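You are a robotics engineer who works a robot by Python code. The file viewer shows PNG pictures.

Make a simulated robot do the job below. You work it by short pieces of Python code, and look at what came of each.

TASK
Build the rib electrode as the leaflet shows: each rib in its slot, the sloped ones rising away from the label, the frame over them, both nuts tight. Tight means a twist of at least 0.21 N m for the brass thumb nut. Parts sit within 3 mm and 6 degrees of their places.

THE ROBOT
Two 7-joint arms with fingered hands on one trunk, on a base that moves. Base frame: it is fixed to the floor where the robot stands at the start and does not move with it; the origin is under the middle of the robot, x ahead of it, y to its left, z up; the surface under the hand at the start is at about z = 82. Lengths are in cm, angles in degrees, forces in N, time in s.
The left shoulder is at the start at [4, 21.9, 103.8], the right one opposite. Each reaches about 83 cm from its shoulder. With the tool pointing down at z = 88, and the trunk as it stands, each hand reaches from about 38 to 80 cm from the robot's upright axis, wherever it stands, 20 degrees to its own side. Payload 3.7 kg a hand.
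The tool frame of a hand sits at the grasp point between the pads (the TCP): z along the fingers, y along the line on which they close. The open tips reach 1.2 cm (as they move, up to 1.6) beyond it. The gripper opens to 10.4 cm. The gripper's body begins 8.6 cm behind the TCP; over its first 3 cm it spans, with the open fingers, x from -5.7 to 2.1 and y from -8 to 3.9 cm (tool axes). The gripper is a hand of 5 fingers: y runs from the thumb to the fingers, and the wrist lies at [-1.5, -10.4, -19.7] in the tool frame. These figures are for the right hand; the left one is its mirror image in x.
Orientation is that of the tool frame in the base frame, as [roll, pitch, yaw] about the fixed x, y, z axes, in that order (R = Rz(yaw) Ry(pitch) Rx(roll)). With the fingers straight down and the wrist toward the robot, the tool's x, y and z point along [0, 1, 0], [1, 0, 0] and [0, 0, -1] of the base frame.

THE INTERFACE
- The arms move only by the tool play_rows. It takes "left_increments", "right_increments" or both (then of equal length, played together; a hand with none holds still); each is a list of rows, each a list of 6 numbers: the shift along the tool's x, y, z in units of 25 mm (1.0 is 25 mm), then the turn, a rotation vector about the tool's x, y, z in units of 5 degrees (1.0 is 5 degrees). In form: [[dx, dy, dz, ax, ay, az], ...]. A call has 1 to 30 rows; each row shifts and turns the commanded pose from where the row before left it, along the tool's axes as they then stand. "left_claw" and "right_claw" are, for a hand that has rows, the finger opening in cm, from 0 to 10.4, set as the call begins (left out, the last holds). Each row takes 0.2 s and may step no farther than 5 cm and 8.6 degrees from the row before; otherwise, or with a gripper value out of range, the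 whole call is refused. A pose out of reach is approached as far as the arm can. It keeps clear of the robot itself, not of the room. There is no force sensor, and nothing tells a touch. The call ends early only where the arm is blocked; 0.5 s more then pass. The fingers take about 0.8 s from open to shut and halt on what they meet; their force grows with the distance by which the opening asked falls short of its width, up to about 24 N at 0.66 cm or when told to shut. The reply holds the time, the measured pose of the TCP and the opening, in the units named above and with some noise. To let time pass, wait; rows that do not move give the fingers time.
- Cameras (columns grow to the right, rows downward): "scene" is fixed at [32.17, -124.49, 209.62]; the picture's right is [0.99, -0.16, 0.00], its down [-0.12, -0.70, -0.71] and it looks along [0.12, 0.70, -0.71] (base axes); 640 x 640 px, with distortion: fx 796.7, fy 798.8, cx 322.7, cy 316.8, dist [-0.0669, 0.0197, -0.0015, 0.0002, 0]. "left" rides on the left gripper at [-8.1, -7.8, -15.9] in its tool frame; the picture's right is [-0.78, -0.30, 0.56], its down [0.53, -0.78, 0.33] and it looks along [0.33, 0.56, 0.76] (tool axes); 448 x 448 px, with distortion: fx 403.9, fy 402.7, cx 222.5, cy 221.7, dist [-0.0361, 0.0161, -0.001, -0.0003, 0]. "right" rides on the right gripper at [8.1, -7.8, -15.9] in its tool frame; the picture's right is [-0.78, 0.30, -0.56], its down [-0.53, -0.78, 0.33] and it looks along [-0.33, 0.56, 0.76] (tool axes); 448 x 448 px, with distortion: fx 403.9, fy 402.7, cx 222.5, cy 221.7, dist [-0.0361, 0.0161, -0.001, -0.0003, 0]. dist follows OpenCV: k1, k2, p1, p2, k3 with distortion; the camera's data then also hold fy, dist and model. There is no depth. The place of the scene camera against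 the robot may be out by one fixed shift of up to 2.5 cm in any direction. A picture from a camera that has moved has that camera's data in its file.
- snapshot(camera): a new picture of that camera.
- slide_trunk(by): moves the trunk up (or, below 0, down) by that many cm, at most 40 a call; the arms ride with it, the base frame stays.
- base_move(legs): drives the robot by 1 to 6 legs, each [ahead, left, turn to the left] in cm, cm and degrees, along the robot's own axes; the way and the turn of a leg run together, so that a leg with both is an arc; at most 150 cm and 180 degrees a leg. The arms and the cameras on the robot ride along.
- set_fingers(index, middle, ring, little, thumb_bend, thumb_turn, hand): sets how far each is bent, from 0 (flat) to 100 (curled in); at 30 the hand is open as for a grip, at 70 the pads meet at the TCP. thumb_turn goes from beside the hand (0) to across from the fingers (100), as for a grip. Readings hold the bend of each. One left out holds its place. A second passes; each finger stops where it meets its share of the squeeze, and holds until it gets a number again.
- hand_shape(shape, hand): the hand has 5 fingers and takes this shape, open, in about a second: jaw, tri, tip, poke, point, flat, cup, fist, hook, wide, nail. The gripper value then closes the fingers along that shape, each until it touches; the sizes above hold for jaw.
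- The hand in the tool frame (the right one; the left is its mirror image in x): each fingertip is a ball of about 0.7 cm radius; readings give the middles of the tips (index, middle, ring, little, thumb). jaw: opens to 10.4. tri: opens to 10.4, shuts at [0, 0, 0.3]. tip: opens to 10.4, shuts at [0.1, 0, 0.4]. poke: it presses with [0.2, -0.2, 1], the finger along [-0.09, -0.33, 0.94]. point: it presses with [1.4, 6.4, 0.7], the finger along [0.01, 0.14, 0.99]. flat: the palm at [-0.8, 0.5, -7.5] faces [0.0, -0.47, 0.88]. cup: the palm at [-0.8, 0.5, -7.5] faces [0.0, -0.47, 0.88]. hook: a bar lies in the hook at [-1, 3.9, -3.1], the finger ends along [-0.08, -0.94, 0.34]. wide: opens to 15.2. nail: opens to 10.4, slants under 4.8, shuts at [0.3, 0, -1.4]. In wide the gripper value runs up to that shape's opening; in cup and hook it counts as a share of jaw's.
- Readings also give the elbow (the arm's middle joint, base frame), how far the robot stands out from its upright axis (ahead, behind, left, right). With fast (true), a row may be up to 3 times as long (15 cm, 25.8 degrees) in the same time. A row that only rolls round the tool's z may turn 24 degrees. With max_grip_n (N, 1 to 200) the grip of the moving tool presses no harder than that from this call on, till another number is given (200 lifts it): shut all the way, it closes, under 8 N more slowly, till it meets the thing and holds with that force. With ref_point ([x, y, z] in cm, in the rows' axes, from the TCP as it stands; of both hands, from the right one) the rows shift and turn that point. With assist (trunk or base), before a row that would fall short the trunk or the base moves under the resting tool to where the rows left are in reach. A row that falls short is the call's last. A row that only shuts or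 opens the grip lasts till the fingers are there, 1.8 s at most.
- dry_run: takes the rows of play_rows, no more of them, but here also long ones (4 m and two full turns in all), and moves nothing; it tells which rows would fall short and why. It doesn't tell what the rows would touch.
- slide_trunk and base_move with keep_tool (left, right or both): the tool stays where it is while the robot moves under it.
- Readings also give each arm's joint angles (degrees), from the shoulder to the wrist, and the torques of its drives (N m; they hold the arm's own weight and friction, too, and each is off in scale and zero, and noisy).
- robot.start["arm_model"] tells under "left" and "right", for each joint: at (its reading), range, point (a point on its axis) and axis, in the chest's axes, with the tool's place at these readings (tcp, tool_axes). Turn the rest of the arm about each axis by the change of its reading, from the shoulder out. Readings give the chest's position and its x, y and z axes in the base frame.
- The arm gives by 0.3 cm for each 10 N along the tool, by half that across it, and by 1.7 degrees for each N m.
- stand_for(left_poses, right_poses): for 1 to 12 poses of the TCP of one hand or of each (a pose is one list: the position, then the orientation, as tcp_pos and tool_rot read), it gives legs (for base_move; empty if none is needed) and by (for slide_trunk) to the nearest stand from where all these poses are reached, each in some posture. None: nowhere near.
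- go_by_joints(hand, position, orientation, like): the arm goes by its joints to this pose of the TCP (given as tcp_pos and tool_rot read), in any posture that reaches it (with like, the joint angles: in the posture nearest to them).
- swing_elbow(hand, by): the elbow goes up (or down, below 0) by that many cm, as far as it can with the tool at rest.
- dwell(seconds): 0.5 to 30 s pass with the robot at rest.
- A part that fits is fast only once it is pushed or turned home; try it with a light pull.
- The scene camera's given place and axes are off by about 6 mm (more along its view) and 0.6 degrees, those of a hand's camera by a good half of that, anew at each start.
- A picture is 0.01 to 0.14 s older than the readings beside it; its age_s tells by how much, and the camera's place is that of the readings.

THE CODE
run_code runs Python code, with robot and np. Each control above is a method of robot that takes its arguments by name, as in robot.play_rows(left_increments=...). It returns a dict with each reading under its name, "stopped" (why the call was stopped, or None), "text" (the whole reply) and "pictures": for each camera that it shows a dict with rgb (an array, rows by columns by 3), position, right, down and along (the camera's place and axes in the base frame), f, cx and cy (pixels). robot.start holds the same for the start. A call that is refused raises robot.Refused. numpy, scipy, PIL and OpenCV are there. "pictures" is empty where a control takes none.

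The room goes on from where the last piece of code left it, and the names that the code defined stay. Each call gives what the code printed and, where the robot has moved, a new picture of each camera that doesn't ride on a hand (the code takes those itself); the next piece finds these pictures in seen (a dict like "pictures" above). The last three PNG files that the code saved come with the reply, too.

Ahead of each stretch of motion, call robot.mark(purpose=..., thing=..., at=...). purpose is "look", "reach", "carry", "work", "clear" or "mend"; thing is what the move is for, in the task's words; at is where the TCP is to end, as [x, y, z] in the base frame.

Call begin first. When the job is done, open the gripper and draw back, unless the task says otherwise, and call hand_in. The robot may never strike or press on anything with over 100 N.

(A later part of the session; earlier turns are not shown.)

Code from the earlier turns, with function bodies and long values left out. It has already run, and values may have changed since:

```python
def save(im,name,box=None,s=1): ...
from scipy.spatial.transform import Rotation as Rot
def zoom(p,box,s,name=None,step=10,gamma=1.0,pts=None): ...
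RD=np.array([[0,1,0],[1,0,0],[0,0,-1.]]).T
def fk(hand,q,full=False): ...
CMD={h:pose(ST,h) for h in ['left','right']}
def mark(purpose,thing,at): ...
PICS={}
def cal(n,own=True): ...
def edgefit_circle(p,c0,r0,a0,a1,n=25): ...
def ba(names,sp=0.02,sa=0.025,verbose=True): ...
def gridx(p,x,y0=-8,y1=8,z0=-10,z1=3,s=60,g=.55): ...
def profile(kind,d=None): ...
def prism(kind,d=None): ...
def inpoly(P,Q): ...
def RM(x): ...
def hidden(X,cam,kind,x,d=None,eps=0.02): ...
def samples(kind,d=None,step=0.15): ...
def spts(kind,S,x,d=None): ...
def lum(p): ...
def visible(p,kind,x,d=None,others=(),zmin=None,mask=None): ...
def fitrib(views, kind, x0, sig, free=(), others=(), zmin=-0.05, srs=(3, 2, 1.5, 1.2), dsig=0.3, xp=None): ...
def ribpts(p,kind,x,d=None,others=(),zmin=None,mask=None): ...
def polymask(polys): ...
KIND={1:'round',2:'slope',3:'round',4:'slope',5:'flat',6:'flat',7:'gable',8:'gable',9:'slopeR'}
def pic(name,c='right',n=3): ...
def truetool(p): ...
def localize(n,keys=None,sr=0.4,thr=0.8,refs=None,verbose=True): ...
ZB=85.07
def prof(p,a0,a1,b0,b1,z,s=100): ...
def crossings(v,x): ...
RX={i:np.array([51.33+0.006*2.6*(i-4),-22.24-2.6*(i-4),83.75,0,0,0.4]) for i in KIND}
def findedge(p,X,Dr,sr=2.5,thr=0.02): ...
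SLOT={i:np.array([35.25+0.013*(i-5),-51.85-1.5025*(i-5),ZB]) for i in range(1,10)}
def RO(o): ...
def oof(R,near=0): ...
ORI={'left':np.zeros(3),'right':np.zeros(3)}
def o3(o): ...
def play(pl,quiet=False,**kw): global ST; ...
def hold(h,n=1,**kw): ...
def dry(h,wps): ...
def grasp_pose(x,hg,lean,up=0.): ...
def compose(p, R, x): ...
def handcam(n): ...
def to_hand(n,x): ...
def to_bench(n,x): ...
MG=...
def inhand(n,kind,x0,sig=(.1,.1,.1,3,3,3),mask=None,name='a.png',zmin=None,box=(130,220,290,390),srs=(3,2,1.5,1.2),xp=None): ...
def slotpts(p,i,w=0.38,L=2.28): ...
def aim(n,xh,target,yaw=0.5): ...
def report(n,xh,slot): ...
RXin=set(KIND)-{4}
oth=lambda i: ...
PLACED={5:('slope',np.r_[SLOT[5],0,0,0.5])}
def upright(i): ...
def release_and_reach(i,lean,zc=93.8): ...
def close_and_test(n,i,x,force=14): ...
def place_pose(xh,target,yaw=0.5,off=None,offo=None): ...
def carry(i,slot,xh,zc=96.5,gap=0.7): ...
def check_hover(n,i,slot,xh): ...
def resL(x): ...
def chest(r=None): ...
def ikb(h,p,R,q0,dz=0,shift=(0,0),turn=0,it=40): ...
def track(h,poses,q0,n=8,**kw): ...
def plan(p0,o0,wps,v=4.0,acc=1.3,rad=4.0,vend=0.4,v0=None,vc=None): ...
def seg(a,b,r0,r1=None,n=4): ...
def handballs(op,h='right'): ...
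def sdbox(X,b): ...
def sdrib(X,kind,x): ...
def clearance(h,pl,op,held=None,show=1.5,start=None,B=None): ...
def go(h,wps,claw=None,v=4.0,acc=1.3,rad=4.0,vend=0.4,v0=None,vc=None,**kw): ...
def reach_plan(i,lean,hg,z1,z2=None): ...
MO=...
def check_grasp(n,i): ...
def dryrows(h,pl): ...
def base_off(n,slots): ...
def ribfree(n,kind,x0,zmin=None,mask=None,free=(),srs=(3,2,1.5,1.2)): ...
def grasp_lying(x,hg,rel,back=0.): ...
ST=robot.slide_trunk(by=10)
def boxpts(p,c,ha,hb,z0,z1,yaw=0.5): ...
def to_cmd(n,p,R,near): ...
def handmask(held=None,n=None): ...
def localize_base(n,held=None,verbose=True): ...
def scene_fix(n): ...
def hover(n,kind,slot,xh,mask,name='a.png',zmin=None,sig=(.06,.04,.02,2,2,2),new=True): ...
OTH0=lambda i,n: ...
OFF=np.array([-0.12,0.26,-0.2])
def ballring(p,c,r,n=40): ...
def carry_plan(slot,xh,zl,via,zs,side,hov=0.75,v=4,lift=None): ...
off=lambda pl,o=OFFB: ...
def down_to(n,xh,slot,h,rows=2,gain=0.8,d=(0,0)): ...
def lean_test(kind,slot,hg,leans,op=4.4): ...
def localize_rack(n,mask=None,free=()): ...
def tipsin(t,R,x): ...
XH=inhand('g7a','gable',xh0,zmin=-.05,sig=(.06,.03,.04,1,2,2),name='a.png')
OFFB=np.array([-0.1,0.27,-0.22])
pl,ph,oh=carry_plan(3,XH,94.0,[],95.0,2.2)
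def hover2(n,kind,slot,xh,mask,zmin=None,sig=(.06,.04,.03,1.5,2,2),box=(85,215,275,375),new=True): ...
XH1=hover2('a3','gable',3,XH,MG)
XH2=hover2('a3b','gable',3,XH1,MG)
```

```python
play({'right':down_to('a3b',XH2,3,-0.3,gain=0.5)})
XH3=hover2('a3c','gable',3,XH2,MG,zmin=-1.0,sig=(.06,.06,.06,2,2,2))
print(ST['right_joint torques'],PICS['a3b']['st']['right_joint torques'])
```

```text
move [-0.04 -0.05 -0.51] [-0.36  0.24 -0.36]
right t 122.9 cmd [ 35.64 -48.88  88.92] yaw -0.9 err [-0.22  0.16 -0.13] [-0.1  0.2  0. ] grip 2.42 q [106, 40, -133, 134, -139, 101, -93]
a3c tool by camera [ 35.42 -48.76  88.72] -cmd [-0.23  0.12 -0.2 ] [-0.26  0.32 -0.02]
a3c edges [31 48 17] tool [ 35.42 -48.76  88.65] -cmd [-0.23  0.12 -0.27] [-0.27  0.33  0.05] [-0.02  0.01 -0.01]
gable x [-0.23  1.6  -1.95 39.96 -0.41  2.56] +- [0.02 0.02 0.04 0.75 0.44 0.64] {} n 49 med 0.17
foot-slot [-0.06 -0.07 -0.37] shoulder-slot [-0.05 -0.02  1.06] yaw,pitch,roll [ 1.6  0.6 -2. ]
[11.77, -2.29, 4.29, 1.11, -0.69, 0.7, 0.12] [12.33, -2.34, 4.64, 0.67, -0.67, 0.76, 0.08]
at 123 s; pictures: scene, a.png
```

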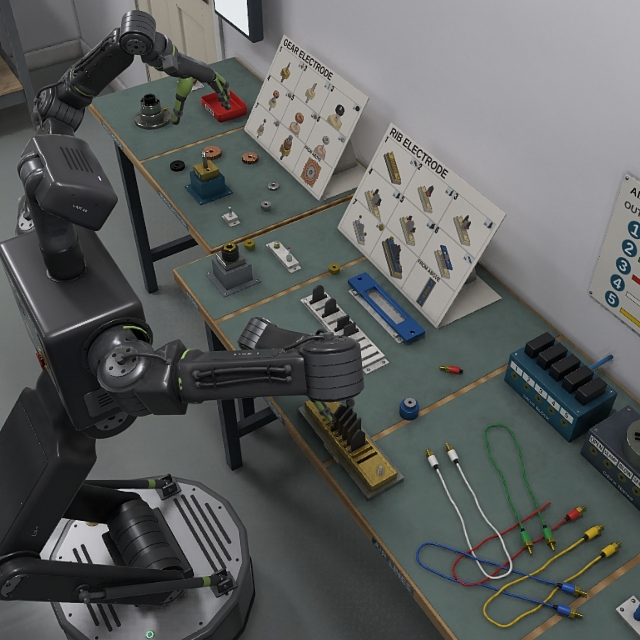

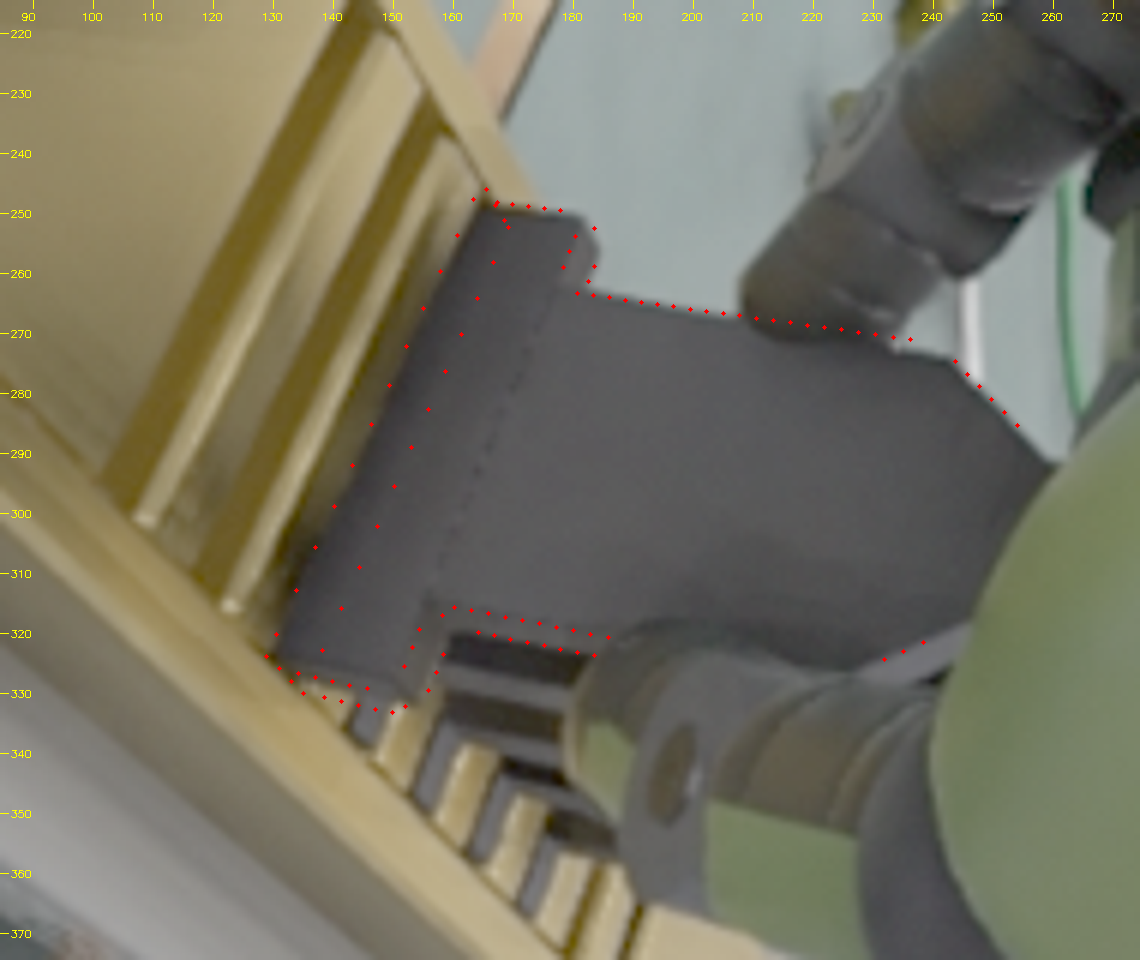

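```python
p0,o0=CMD['right'][0].copy(),ORI['right'].copy()
play({'right':[(p0+[0.02,0.0,-0.48],o0),(p0+[0.03,0.0,-0.95],o0)]})
XH4=hover2('a3d','gable',3,XH3,MG,zmin=-0.05,sig=(.06,.06,.1,2,2,2))
print(ST['right_joint torques'])
```

```text
right t 123.5 cmd [ 35.67 -48.88  87.97] yaw -0.9 err [-0.22  0.35 -0.05] [-0.1  0.3  0. ] grip 2.36 q [105, 39, -133, 133, -140, 101, -92]
a3d tool by camera [ 35.52 -48.6   87.86] -cmd [-0.16  0.29 -0.1 ] [-0.23  0.36  0.05]
a3d edges [15 36 17] tool [ 35.5  -48.61  87.8 ] -cmd [-0.17  0.27 -0.17] [-0.23  0.37  0.08] [-0.02  0.02  0.  ]
gable x [-0.33  1.61 -1.96 40.25  1.22  4.54] +- [0.02 0.02 0.04 0.85 0.57 0.57] {} n 41 med 0.23
foot-slot [-0.13  0.08 -1.23] shoulder-slot [-0.06  0.12  0.19] yaw,pitch,roll [ 2.8  2.9 -1.5]
[12.54, -1.71, 3.98, 0.2, -0.9, 0.6, 0.23]
at 124 s; pictures: scene, a.png
```

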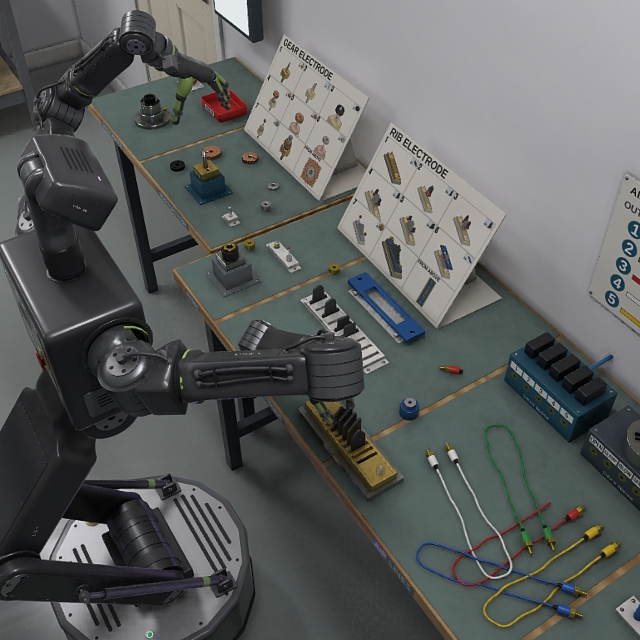

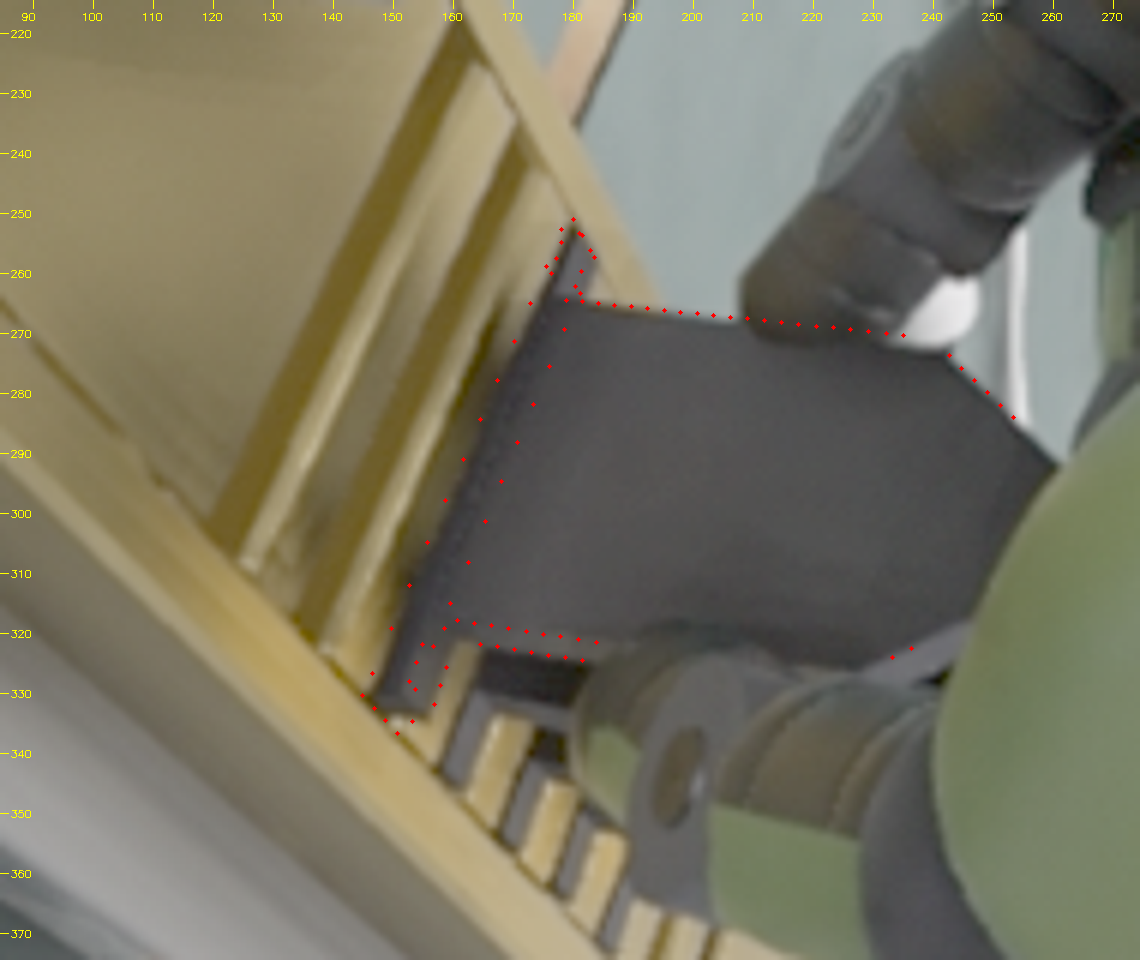

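```python
mark('clear','gabled rib',CMD['right'][0]+[0,1,7])
hold('right',right_claw=4.4)
XH5=hover2('a3e','gable',3,XH4,MO,zmin=-0.05,sig=(.1,.1,.15,2,3,3))
```

```text
right t 125.0 cmd [ 35.67 -48.88  87.97] yaw -0.9 err [-0.12  0.43 -0.05] [-0.1  0.3  0.1] grip 4.36 q [105, 39, -133, 133, -140, 101, -92]
a3e tool by camera [ 35.49 -48.66  87.79] -cmd [-0.18  0.22 -0.18] [-0.17  0.34  0.06]
a3e edges [14 40 14] tool [ 35.54 -48.6   87.71] -cmd [-0.14  0.28 -0.26] [-0.16  0.34  0.11] [-0.02  0.01 -0.  ]
gable x [-0.36  1.57 -2.08 44.48  1.4   2.15] +- [0.02 0.02 0.05 0.69 0.52 0.58] {} n 75 med 0.23
foot-slot [-0.11  0.1  -1.39] shoulder-slot [-0.05  0.04  0.04] yaw,pitch,roll [0.7 2.1 2.7]
at 125 s; pictures: scene, a.png
```

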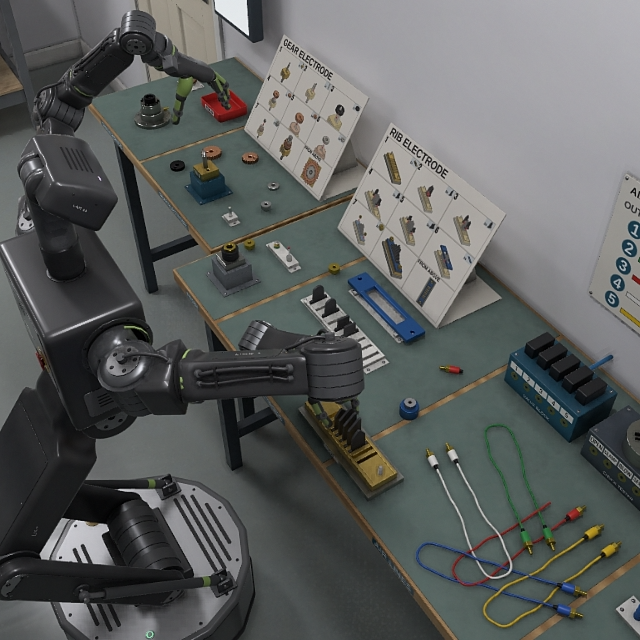

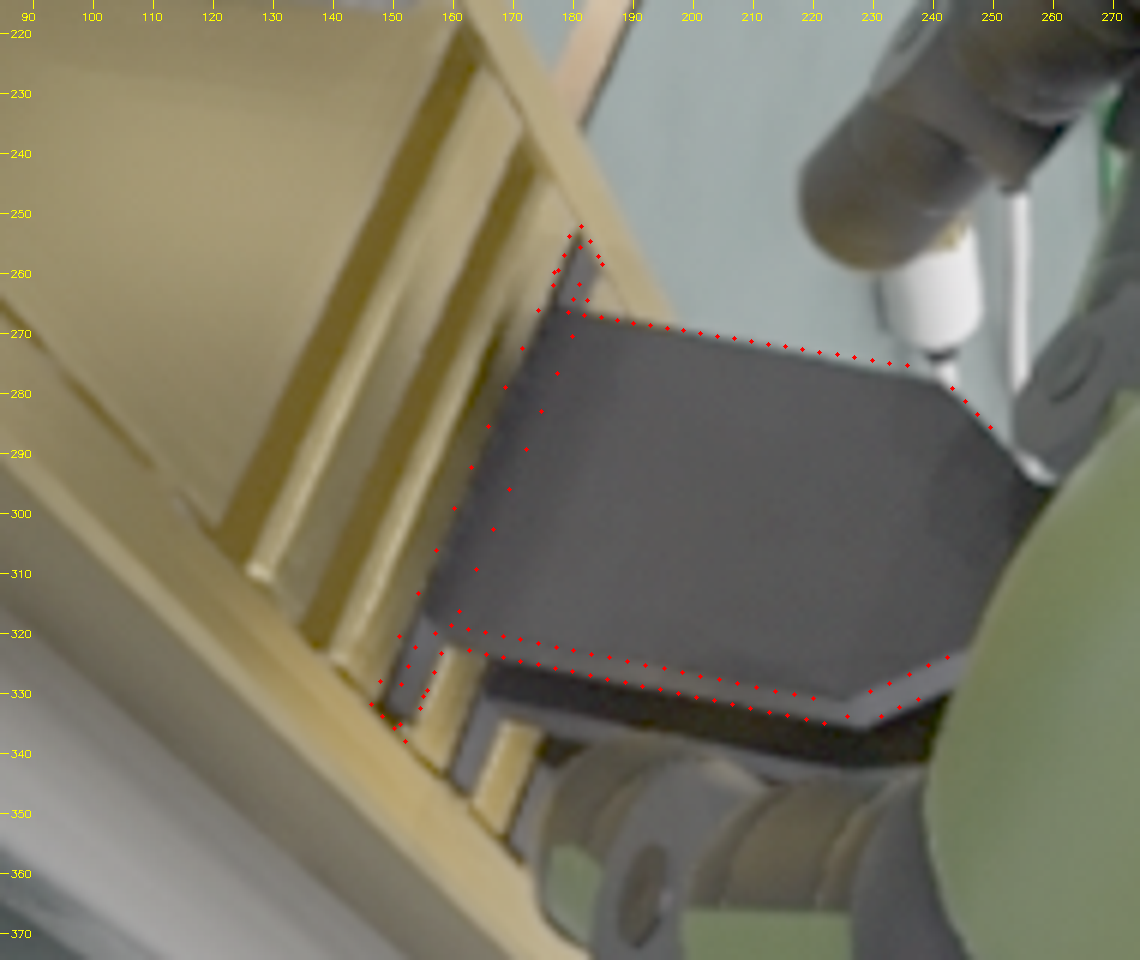

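```python
PLACED[3]=('gable',np.r_[SLOT[3][:2],85.12,1.5,1,0.5])
OFF=np.array([-0.06,0.35,-0.33])
p0,o0=CMD['right'][0].copy(),ORI['right'].copy()
pg,og=grasp_pose(upright(3),1.5,34); print(pg,og)
wps=[(p0+[0,1.8,5.5],o0),([pg[0]-1,pg[1]-0.5,93.0],og),(pg,og)]
wps=[(p0+[0,1.8,5.5],o0),([pg[0],pg[1]+0.8,92.8],og),(pg,og)]
pl=plan(p0,o0,wps,v=4,acc=1.0,rad=[2.5,2.5],vend=.3,vc=[2.2,2.2])
clearance('right',off(pl,OFF),4.4,show=2.0,start=(p0+OFFB,o0))
r=dryrows('right',pl)
```

```text
[ 51.52961189 -19.75674947  85.79238465] [ 0.40052313 33.70022578  0.24912962]
17 rows; hand/brass 1.72 (row -1.2, part [0.0, -3.0, 0.3]); hand/rack 1.12 (row 17.8, part [0.0, 3.0, 0.4]); hand/rack3 0.63 (row 17.8, part [0.0, -3.0, 0.3]); hand/slot4 1.06 (row -1.2, part [0.0, -3.0, 0.3]); hand/slot3 0.46 (row 0.3, part [0.0, -3.0, 0.3])
every row is in reach
at 125 s; pictures: scene
```

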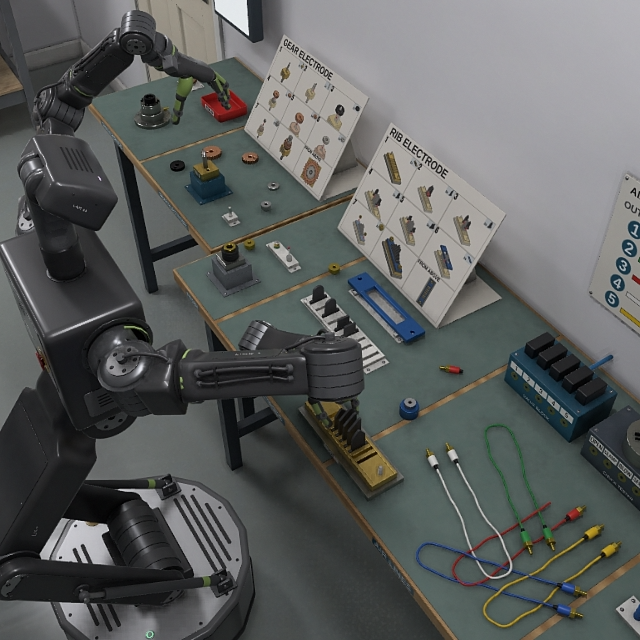

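```python
mark('reach','round rib',pg)
play({'right':pl})
def check_grasp2(n,i):
    p=pic(n); localize(n); t,R=localize_rack(n); h=cal(n)
    x,d=fitrib([(h,MO)],KIND[i],RX[i],[.04,.03,.03,.7,.5,.7],others=oth(i),srs=(2,1.5,1))
    q=tipsin(t,R,x); print('tips',q.round(2).tolist())
    zoom(h,(60,170,300,390),4.5,'a.png',gamma=.45,pts=np.vstack([ribpts(h,KIND[j],x if j==i else RX[j],None,oth(j),-.05,MO) for j in RXin]))
    return x,q
x,q=check_grasp2('g3',3)
```

```text
right t 128.9 cmd [ 51.53 -19.76  85.79] yaw 0.4 err [ 0.15  0.44 -0.36] [-0.   0.   0.2] grip 4.34 q [80, -6, -100, 66, -140, 96, -116]
g3 tool by camera [ 51.45 -19.4   85.5 ] -cmd [-0.08  0.36 -0.29] [-0.19  0.18  0.32]
g3 n 16 med 0.38 tool [ 51.57 -19.38  85.49] -cmd [ 0.04  0.38 -0.3 ] [-0.23  0.21  0.38]
g3 rack [1, 3] med 0.34 -cmd [-0.02  0.49 -0.27] {}
round x [ 51.31 -19.63  83.65   0.19   0.38   0.2 ] +- [0.02 0.02 0.02 0.44 0.31 0.41] {} n 59 med 0.30
tips [[3.04, 0.21, 1.53], [-2.87, 0.2, 1.61]]
at 129 s; pictures: scene, a.png
```

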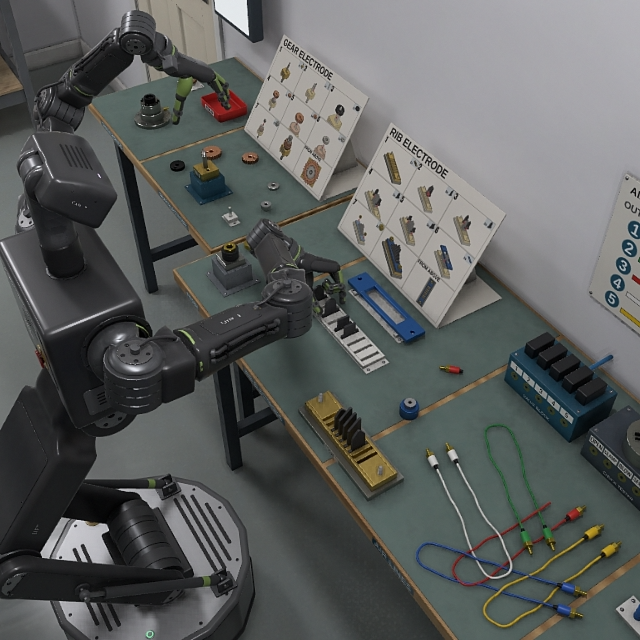

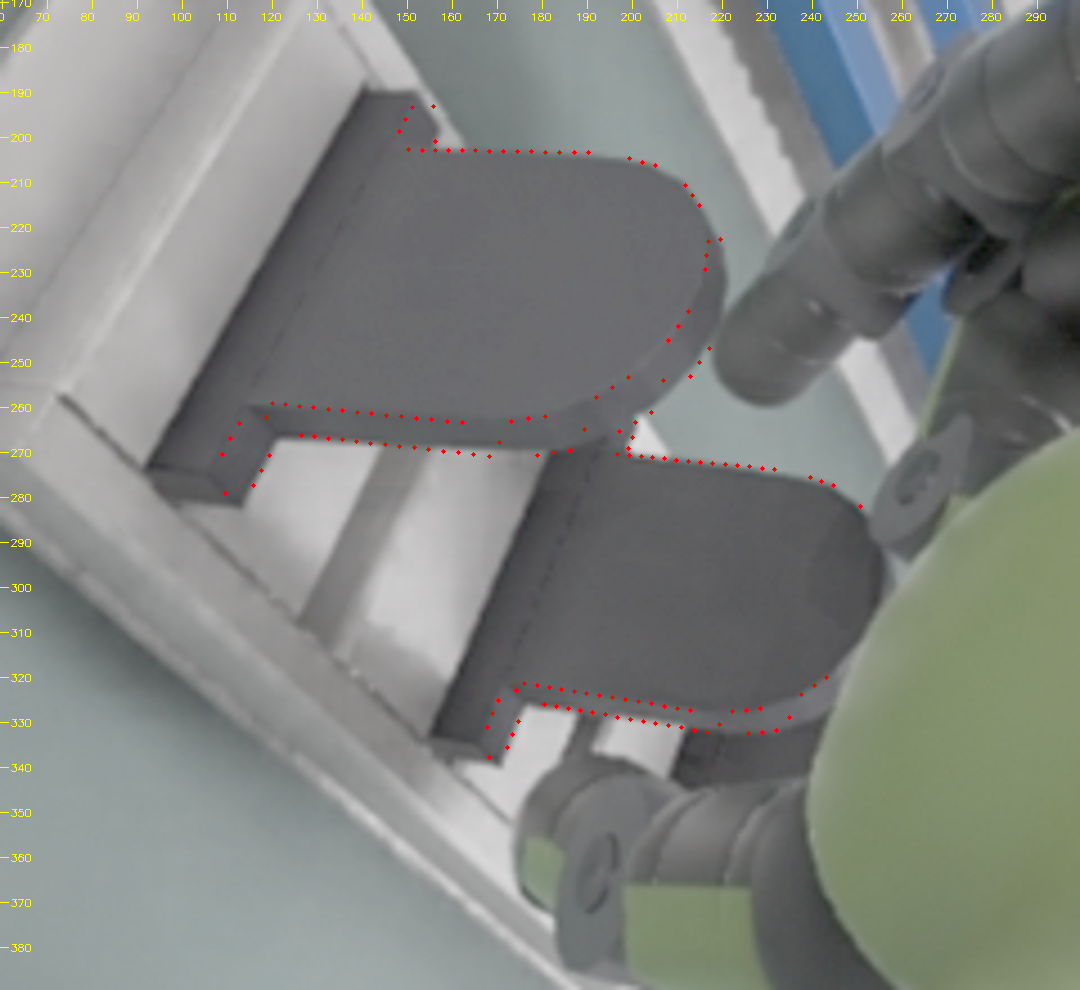

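```python
def close2(n,i,x,d,force=13,mask=None):
    mask=MG if mask is None else mask
    if np.abs(d).max()>0.045: play({'right':[(CMD['right'][0]+d,ORI['right'])]},quiet=True)
    hold('right',right_claw=0,max_grip_n=force)
    p=pic(n); localize(n); t,R=localize_rack(n,mask=mask)
    xh0=to_hand(n,x); print(xh0.round(2))
    xh=inhand(n,KIND[i],xh0,zmin=-.05,sig=(.06,.03,.04,1,2,2),name='a.png',mask=mask)
    ft=np.array(ST['right_fingertips'])[[0,4]]; ft[:,0]=.03; ft[:,2]=[.39,.3]; print('tips',((ft@RD.T-xh[:3])@RM(xh)).round(2).tolist())
    return xh
XH=close2('g3a',3,x,np.array([0,-0.15,-0.08]))
```

```text
right t 130.9 cmd [ 51.53 -19.91  85.71] yaw 0.4 err [-0.12  0.31 -0.23] [-0.   0.   0.2] grip 2.22 q [80, -6, -100, 66, -140, 96, -116]
g3a tool by camera [ 51.52 -19.52  85.58] -cmd [-0.01  0.38 -0.14] [-0.13  0.1   0.27]
g3a n 18 med 0.41 tool [ 51.54 -19.57  85.45] -cmd [ 0.01  0.34 -0.27] [-0.16  0.2   0.37]
g3a rack [1, 3, 6] med 0.37 -cmd [-0.05  0.45 -0.22] {}
[-0.15  0.88 -1.63 34.    0.17 -0.45]
round x [-0.13  0.89 -1.62 33.66 -0.52  0.49] +- [0.02 0.02 0.03 0.58 0.56 0.55] {} n 26 med 0.19
tips [[1.79, -0.05, 1.49], [-2.08, 0.04, 1.58]]
at 131 s; pictures: scene, a.png
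```

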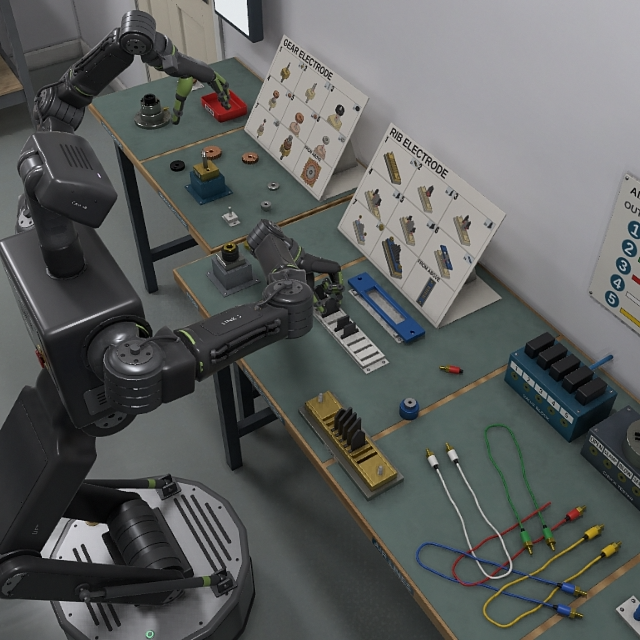

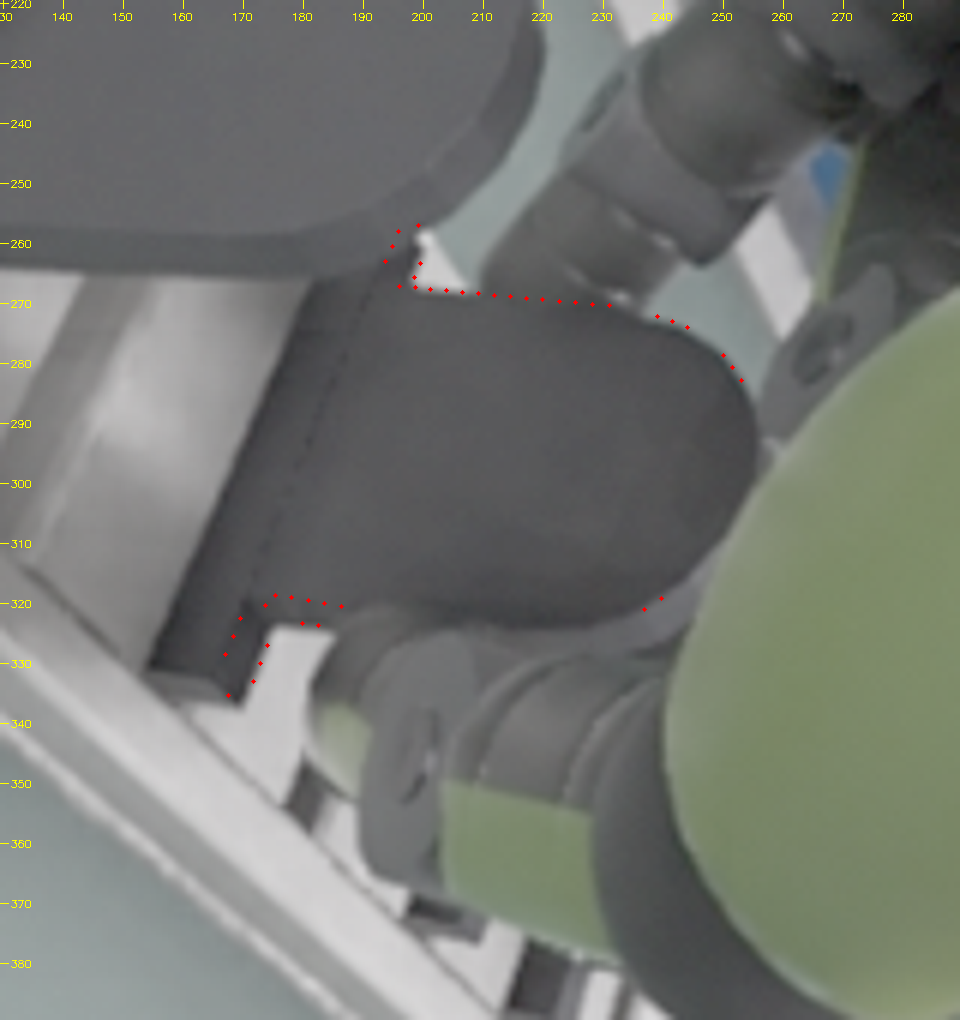

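```python
RXin.discard(3)
OFFB=np.array([-0.2,0.2,-0.2]); OFFOB=np.array([0.,0.15,0.1])
pl,ph,oh=carry_plan(2,XH,93.0,[],94.0,2.0,hov=0.7)
print(ph,oh)
clearance('right',off(pl,OFFB),2.5,held=('round',XH),show=2.5,start=(CMD['right'][0]+OFF,ORI['right']))
r=dryrows('right',pl)
```

```text
[ 35.55242263 -47.38316236  89.23746944] [-0.10733502 33.51311553  0.25651025]
18 rows; hand/table 2.41 (row -1.2, part [0.0, 2.0, 0.4]); hand/rack 1.04 (row -1.2, part [0.0, 2.0, 0.4]); hand/slot4 2.06 (row 18.8, part [0.0, 2.0, 0.4]); hand/slot3 0.71 (row 18.8, part [0.0, 2.0, 0.4]); rib/table 0.18 (row -1.2, part [1.8, -2.4, 2.8]); rib/plate 2.42 (row 18.8, part [1.6, -2.3, 2.9]); rib/brass 0.70 (row 18.8, part [1.6, -2.3, 2.9]); rib/rack -1.15 (row -0.4, part [1.5, 1.3, 2.9]); rib/slot3 1.03 (row 18.8, part [1.5, -1.5, 3.0])
every row is in reach
at 131 s; pictures: scene
```

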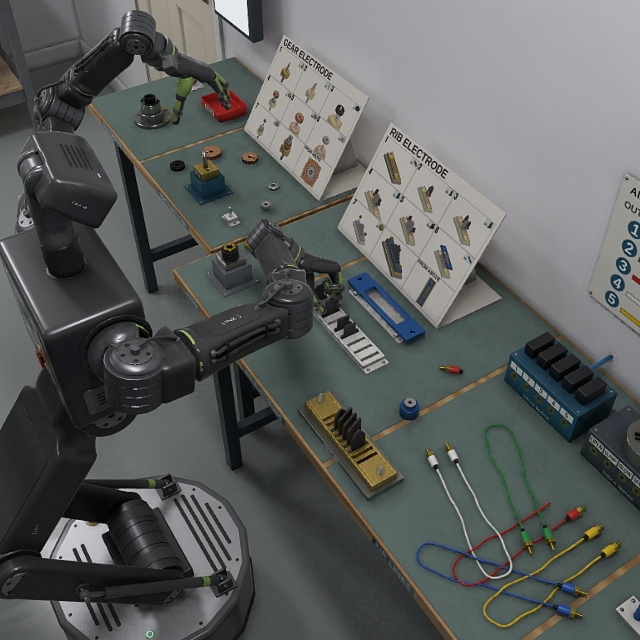

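```python
mark('carry','round rib',ph-[0,0,2.05])
play({'right':pl})
XH1=hover2('a2','round',2,XH,MG)
```

```text
right t 134.9 cmd [ 35.55 -47.38  89.24] yaw -0.1 err [-0.06  0.19 -0.05] [0.1 0.1 0.2] grip 2.21 q [103, 47, -124, 136, -140, 98, -97]
a2 tool by camera [ 35.47 -47.21  89.08] -cmd [-0.09  0.17 -0.15] [0.1  0.08 0.17]
a2 edges [34 61 18] tool [ 35.48 -47.23  89.01] -cmd [-0.07  0.16 -0.23] [0.11 0.09 0.25] [-0.05  0.04 -0.02]
round x [-1.300e-01  8.900e-01 -1.600e+00  3.352e+01 -1.000e-02 -2.300e-01] +- [0.01 0.01 0.02 0.44 0.35 0.31] {} n 90 med 0.18
foot-slot [ 0.12 -0.02  0.68] shoulder-slot [ 0.13 -0.02  2.11] yaw,pitch,roll [-0.1  0.3  0.1]
at 135 s; pictures: scene, a.png
```

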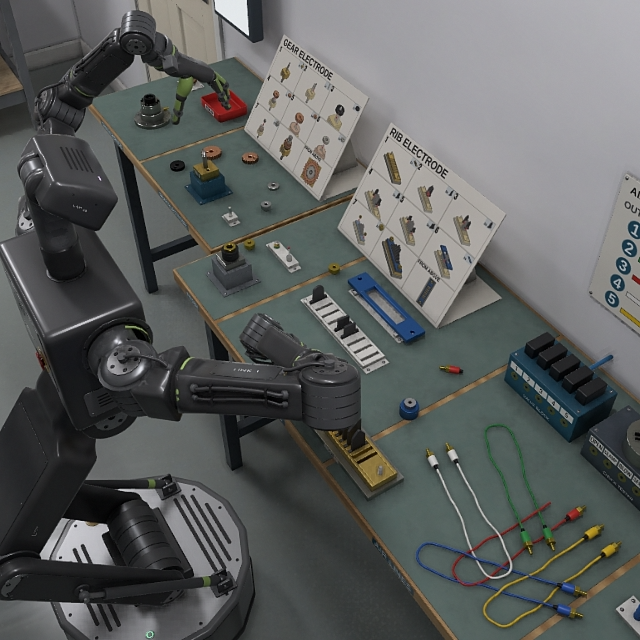

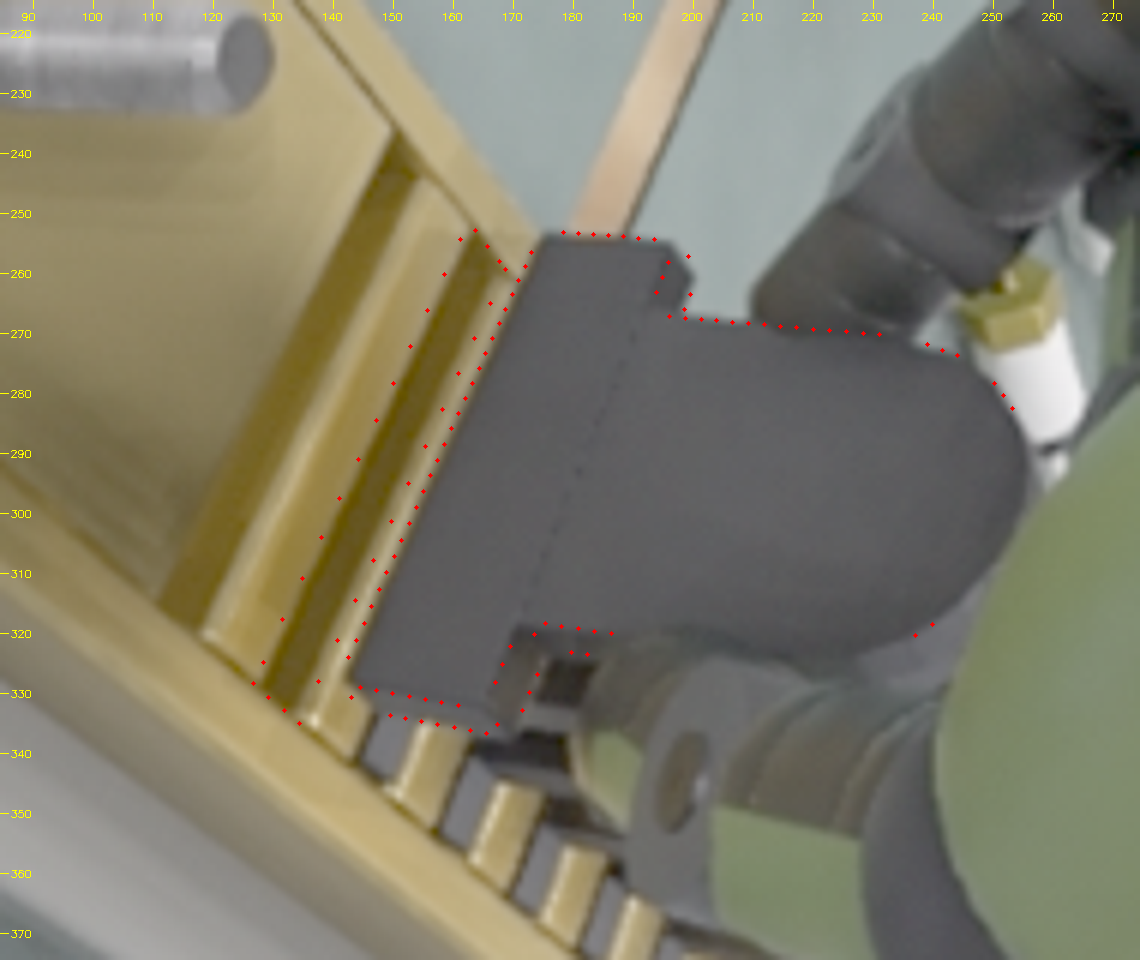

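```python
play({'right':down_to('a2',XH1,2,0.2,gain=.75,d=(-.03,0))})
XH2=hover2('a2b','round',2,XH1,MG)
```

```text
move [-0.13  0.02 -0.48] [ 0.57  0.11 -0.27]
right t 135.6 cmd [ 35.43 -47.36  88.76] yaw 0.5 err [-0.1   0.34 -0.02] [-0.1 -0.2  0.1] grip 2.21 q [102, 47, -125, 137, -141, 98, -96]
a2b tool by camera [ 35.32 -47.27  88.67] -cmd [-0.11  0.09 -0.09] [-0.07  0.02  0.09]
a2b edges [33 60 18] tool [ 35.31 -47.2   88.61] -cmd [-0.11  0.16 -0.15] [-0.07  0.02  0.17] [-0.04  0.03 -0.04]
round x [-0.13  0.88 -1.6  33.28  0.    0.3 ] +- [0.01 0.01 0.03 0.49 0.35 0.4 ] {} n 82 med 0.14
foot-slot [-0.02 -0.02  0.29] shoulder-slot [-0.02 -0.01  1.72] yaw,pitch,roll [ 0.9  0.1 -0.4]
at 136 s; pictures: scene, a.png
```

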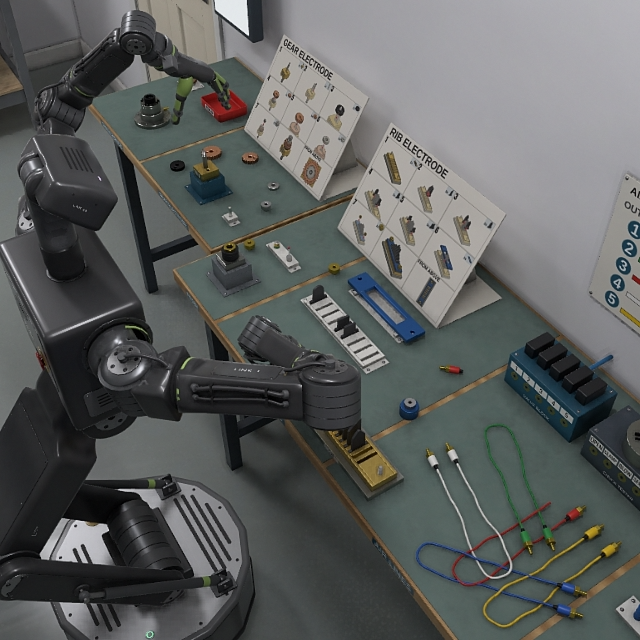

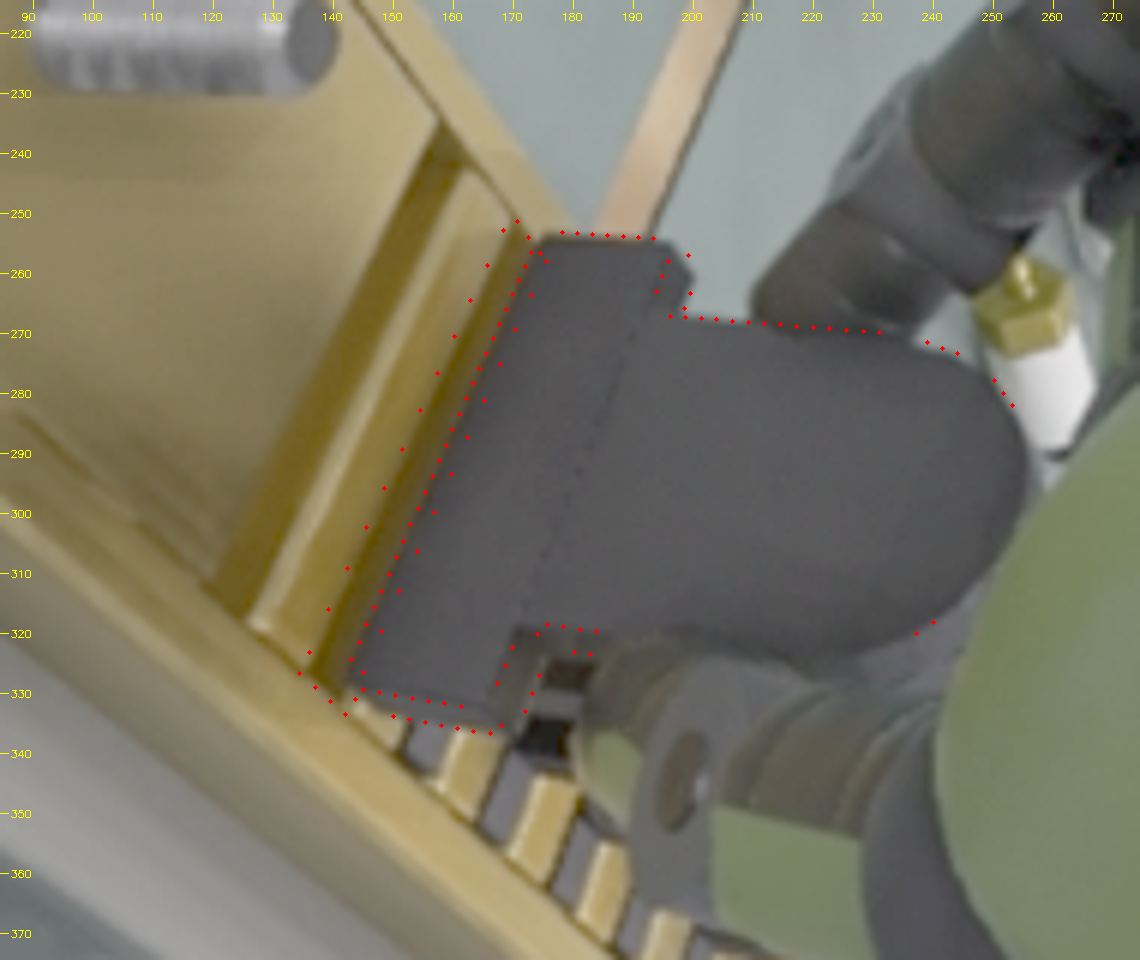

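```python
def seat(n,kind,slot,xh,h0,mask=None,hv=hover2,d=(0,0)):
    mask=MG if mask is None else mask
    p0,o0=CMD['right'][0].copy(),ORI['right'].copy(); dz=h0+0.36; d=np.r_[d,0]
    play({'right':[(p0+d+[0,0,-dz*.5],o0),(p0+d+[0,0,-dz],o0)]},quiet=True)
    x=hv(n+'c',kind,slot,xh,mask,zmin=-1.0,sig=(.06,.06,.08,2,2,2)); xb=to_bench(n+'c',x); h=xb[2]-ZB
    print(ST['right_joint torques'])
    if h>1.22 or np.abs(x[3:]-xh[3:]).max()>4.5: print('NOT ENTERED?'); return x,False
    p0=CMD['right'][0].copy(); dz=min(h-0.08,1.05)
    play({'right':[(p0+[0,0,-dz*.5],o0),(p0+[0,0,-dz],o0)]},quiet=True)
    x=hv(n+'d',kind,slot,x,mask,zmin=-.05,sig=(.06,.06,.1,2,2,2)); print(ST['right_joint torques']); return x,True
XH4,ok=seat('a2','round',2,XH2,0.27)
```

```text
a2c tool by camera [ 35.31 -47.2   88.15] -cmd [-0.12  0.16  0.02] [-0.15 -0.09  0.15]
a2c edges [21 60 18] tool [ 35.34 -47.19  88.08] -cmd [-0.09  0.17 -0.05] [-0.14 -0.09  0.22] [-0.05  0.02 -0.02]
round x [-0.15  0.84 -1.58 31.85  0.42 -0.23] +- [0.02 0.02 0.05 0.65 0.47 0.51] {} n 43 med 0.15
foot-slot [-0.02 -0.08 -0.2 ] shoulder-slot [-0.01 -0.03  1.23] yaw,pitch,roll [ 0.3  0.2 -1.9]
[10.82, -1.95, 4.33, 1.33, -0.22, 0.2, 0.07]
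NOT ENTERED?
at 136 s; pictures: scene, a.png
```

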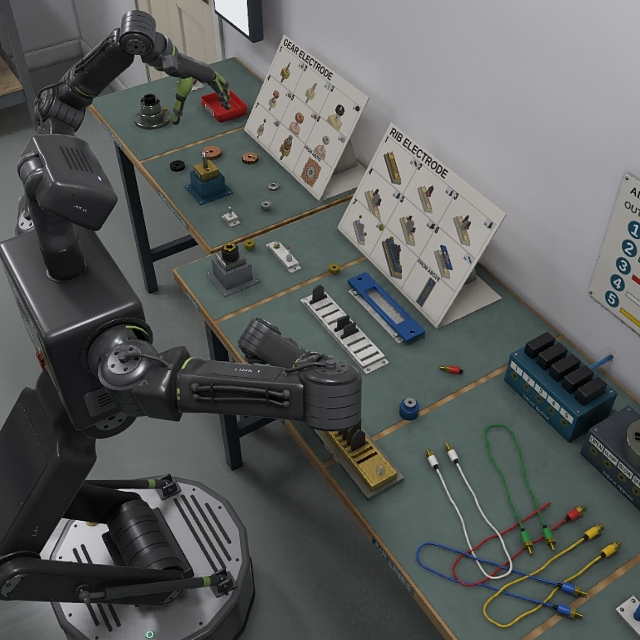

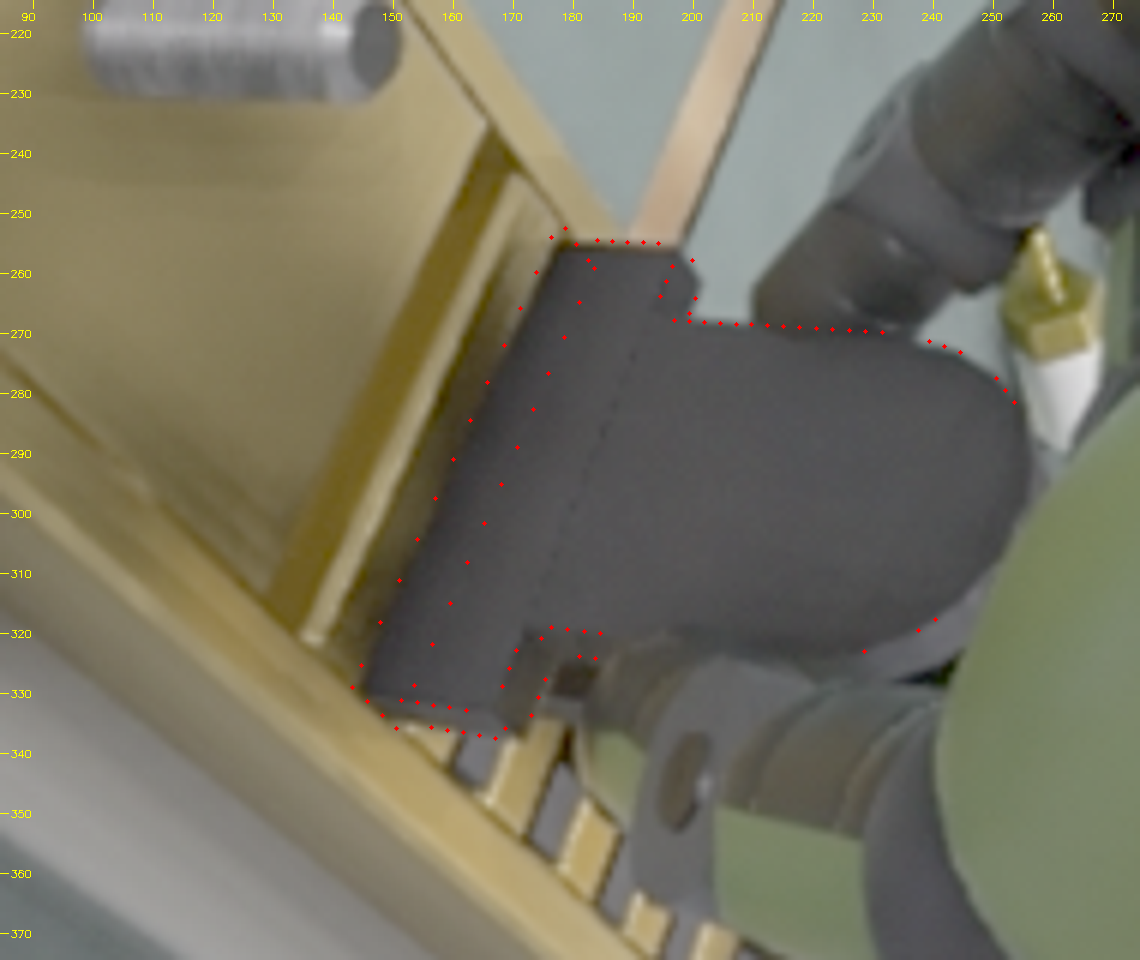

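```python
a=zoom(PICS['a2b'],(125,295,180,345),12,gamma=.6); b=zoom(PICS['a2c'],(125,295,180,345),12,gamma=.6)
c=zoom(PICS['a2b'],(155,235,210,285),12,gamma=.6); d=zoom(PICS['a2c'],(155,235,210,285),12,gamma=.6)
save(np.vstack([np.hstack([c,d]),np.hstack([a,b])]),'a.png')
print(PICS['a2']['st']['right_joint torques'],PICS['a2b']['st']['right_joint torques'],ST['right_joint torques'])
def jac(h):
    q=np.array(ST[h+'_joint angles'],float); cp,cR=chest(); p0,R0=fk(h,q)[:2]; J=np.zeros((6,7))
    for j in range(7):
        qq=q.copy(); qq[j]+=.01; p1,R1=fk(h,qq)[:2]; J[:3,j]=cR@(p1-p0)/100/np.radians(.01); J[3:,j]=cR@Rot.from_matrix(R1@R0.T).as_rotvec()/np.radians(.01)
    return J
J=jac('right'); print(J.round(2))
dt=np.array(ST['right_joint torques'])-PICS['a2b']['st']['right_joint torques']
print('force on tool',(-np.linalg.lstsq(J[:3].T,dt,rcond=None)[0]).round(1))
```

```text
[11.81, -1.2, 4.31, 0.91, -0.8, 0.49, 0.16] [11.64, -1.83, 4.19, 1.05, -0.75, 0.6, 0.14] [10.82, -1.95, 4.33, 1.33, -0.22, 0.2, 0.07]
[[ 0.26 -0.05  0.2  -0.27 -0.2  -0.01  0.01]
 [ 0.   -0.29  0.23  0.18 -0.05 -0.19  0.03]
 [ 0.35 -0.01  0.22 -0.01 -0.1   0.1  -0.01]
 [ 0.    0.19  0.68  0.25 -0.01 -0.79  0.61]
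 [-1.   -0.   -0.72  0.4   0.91 -0.26 -0.44]
 [ 0.   -0.98  0.13  0.88 -0.41 -0.56 -0.66]]
force on tool [ 0.7 -1.1  1.4]
at 136 s; pictures: a.png
```

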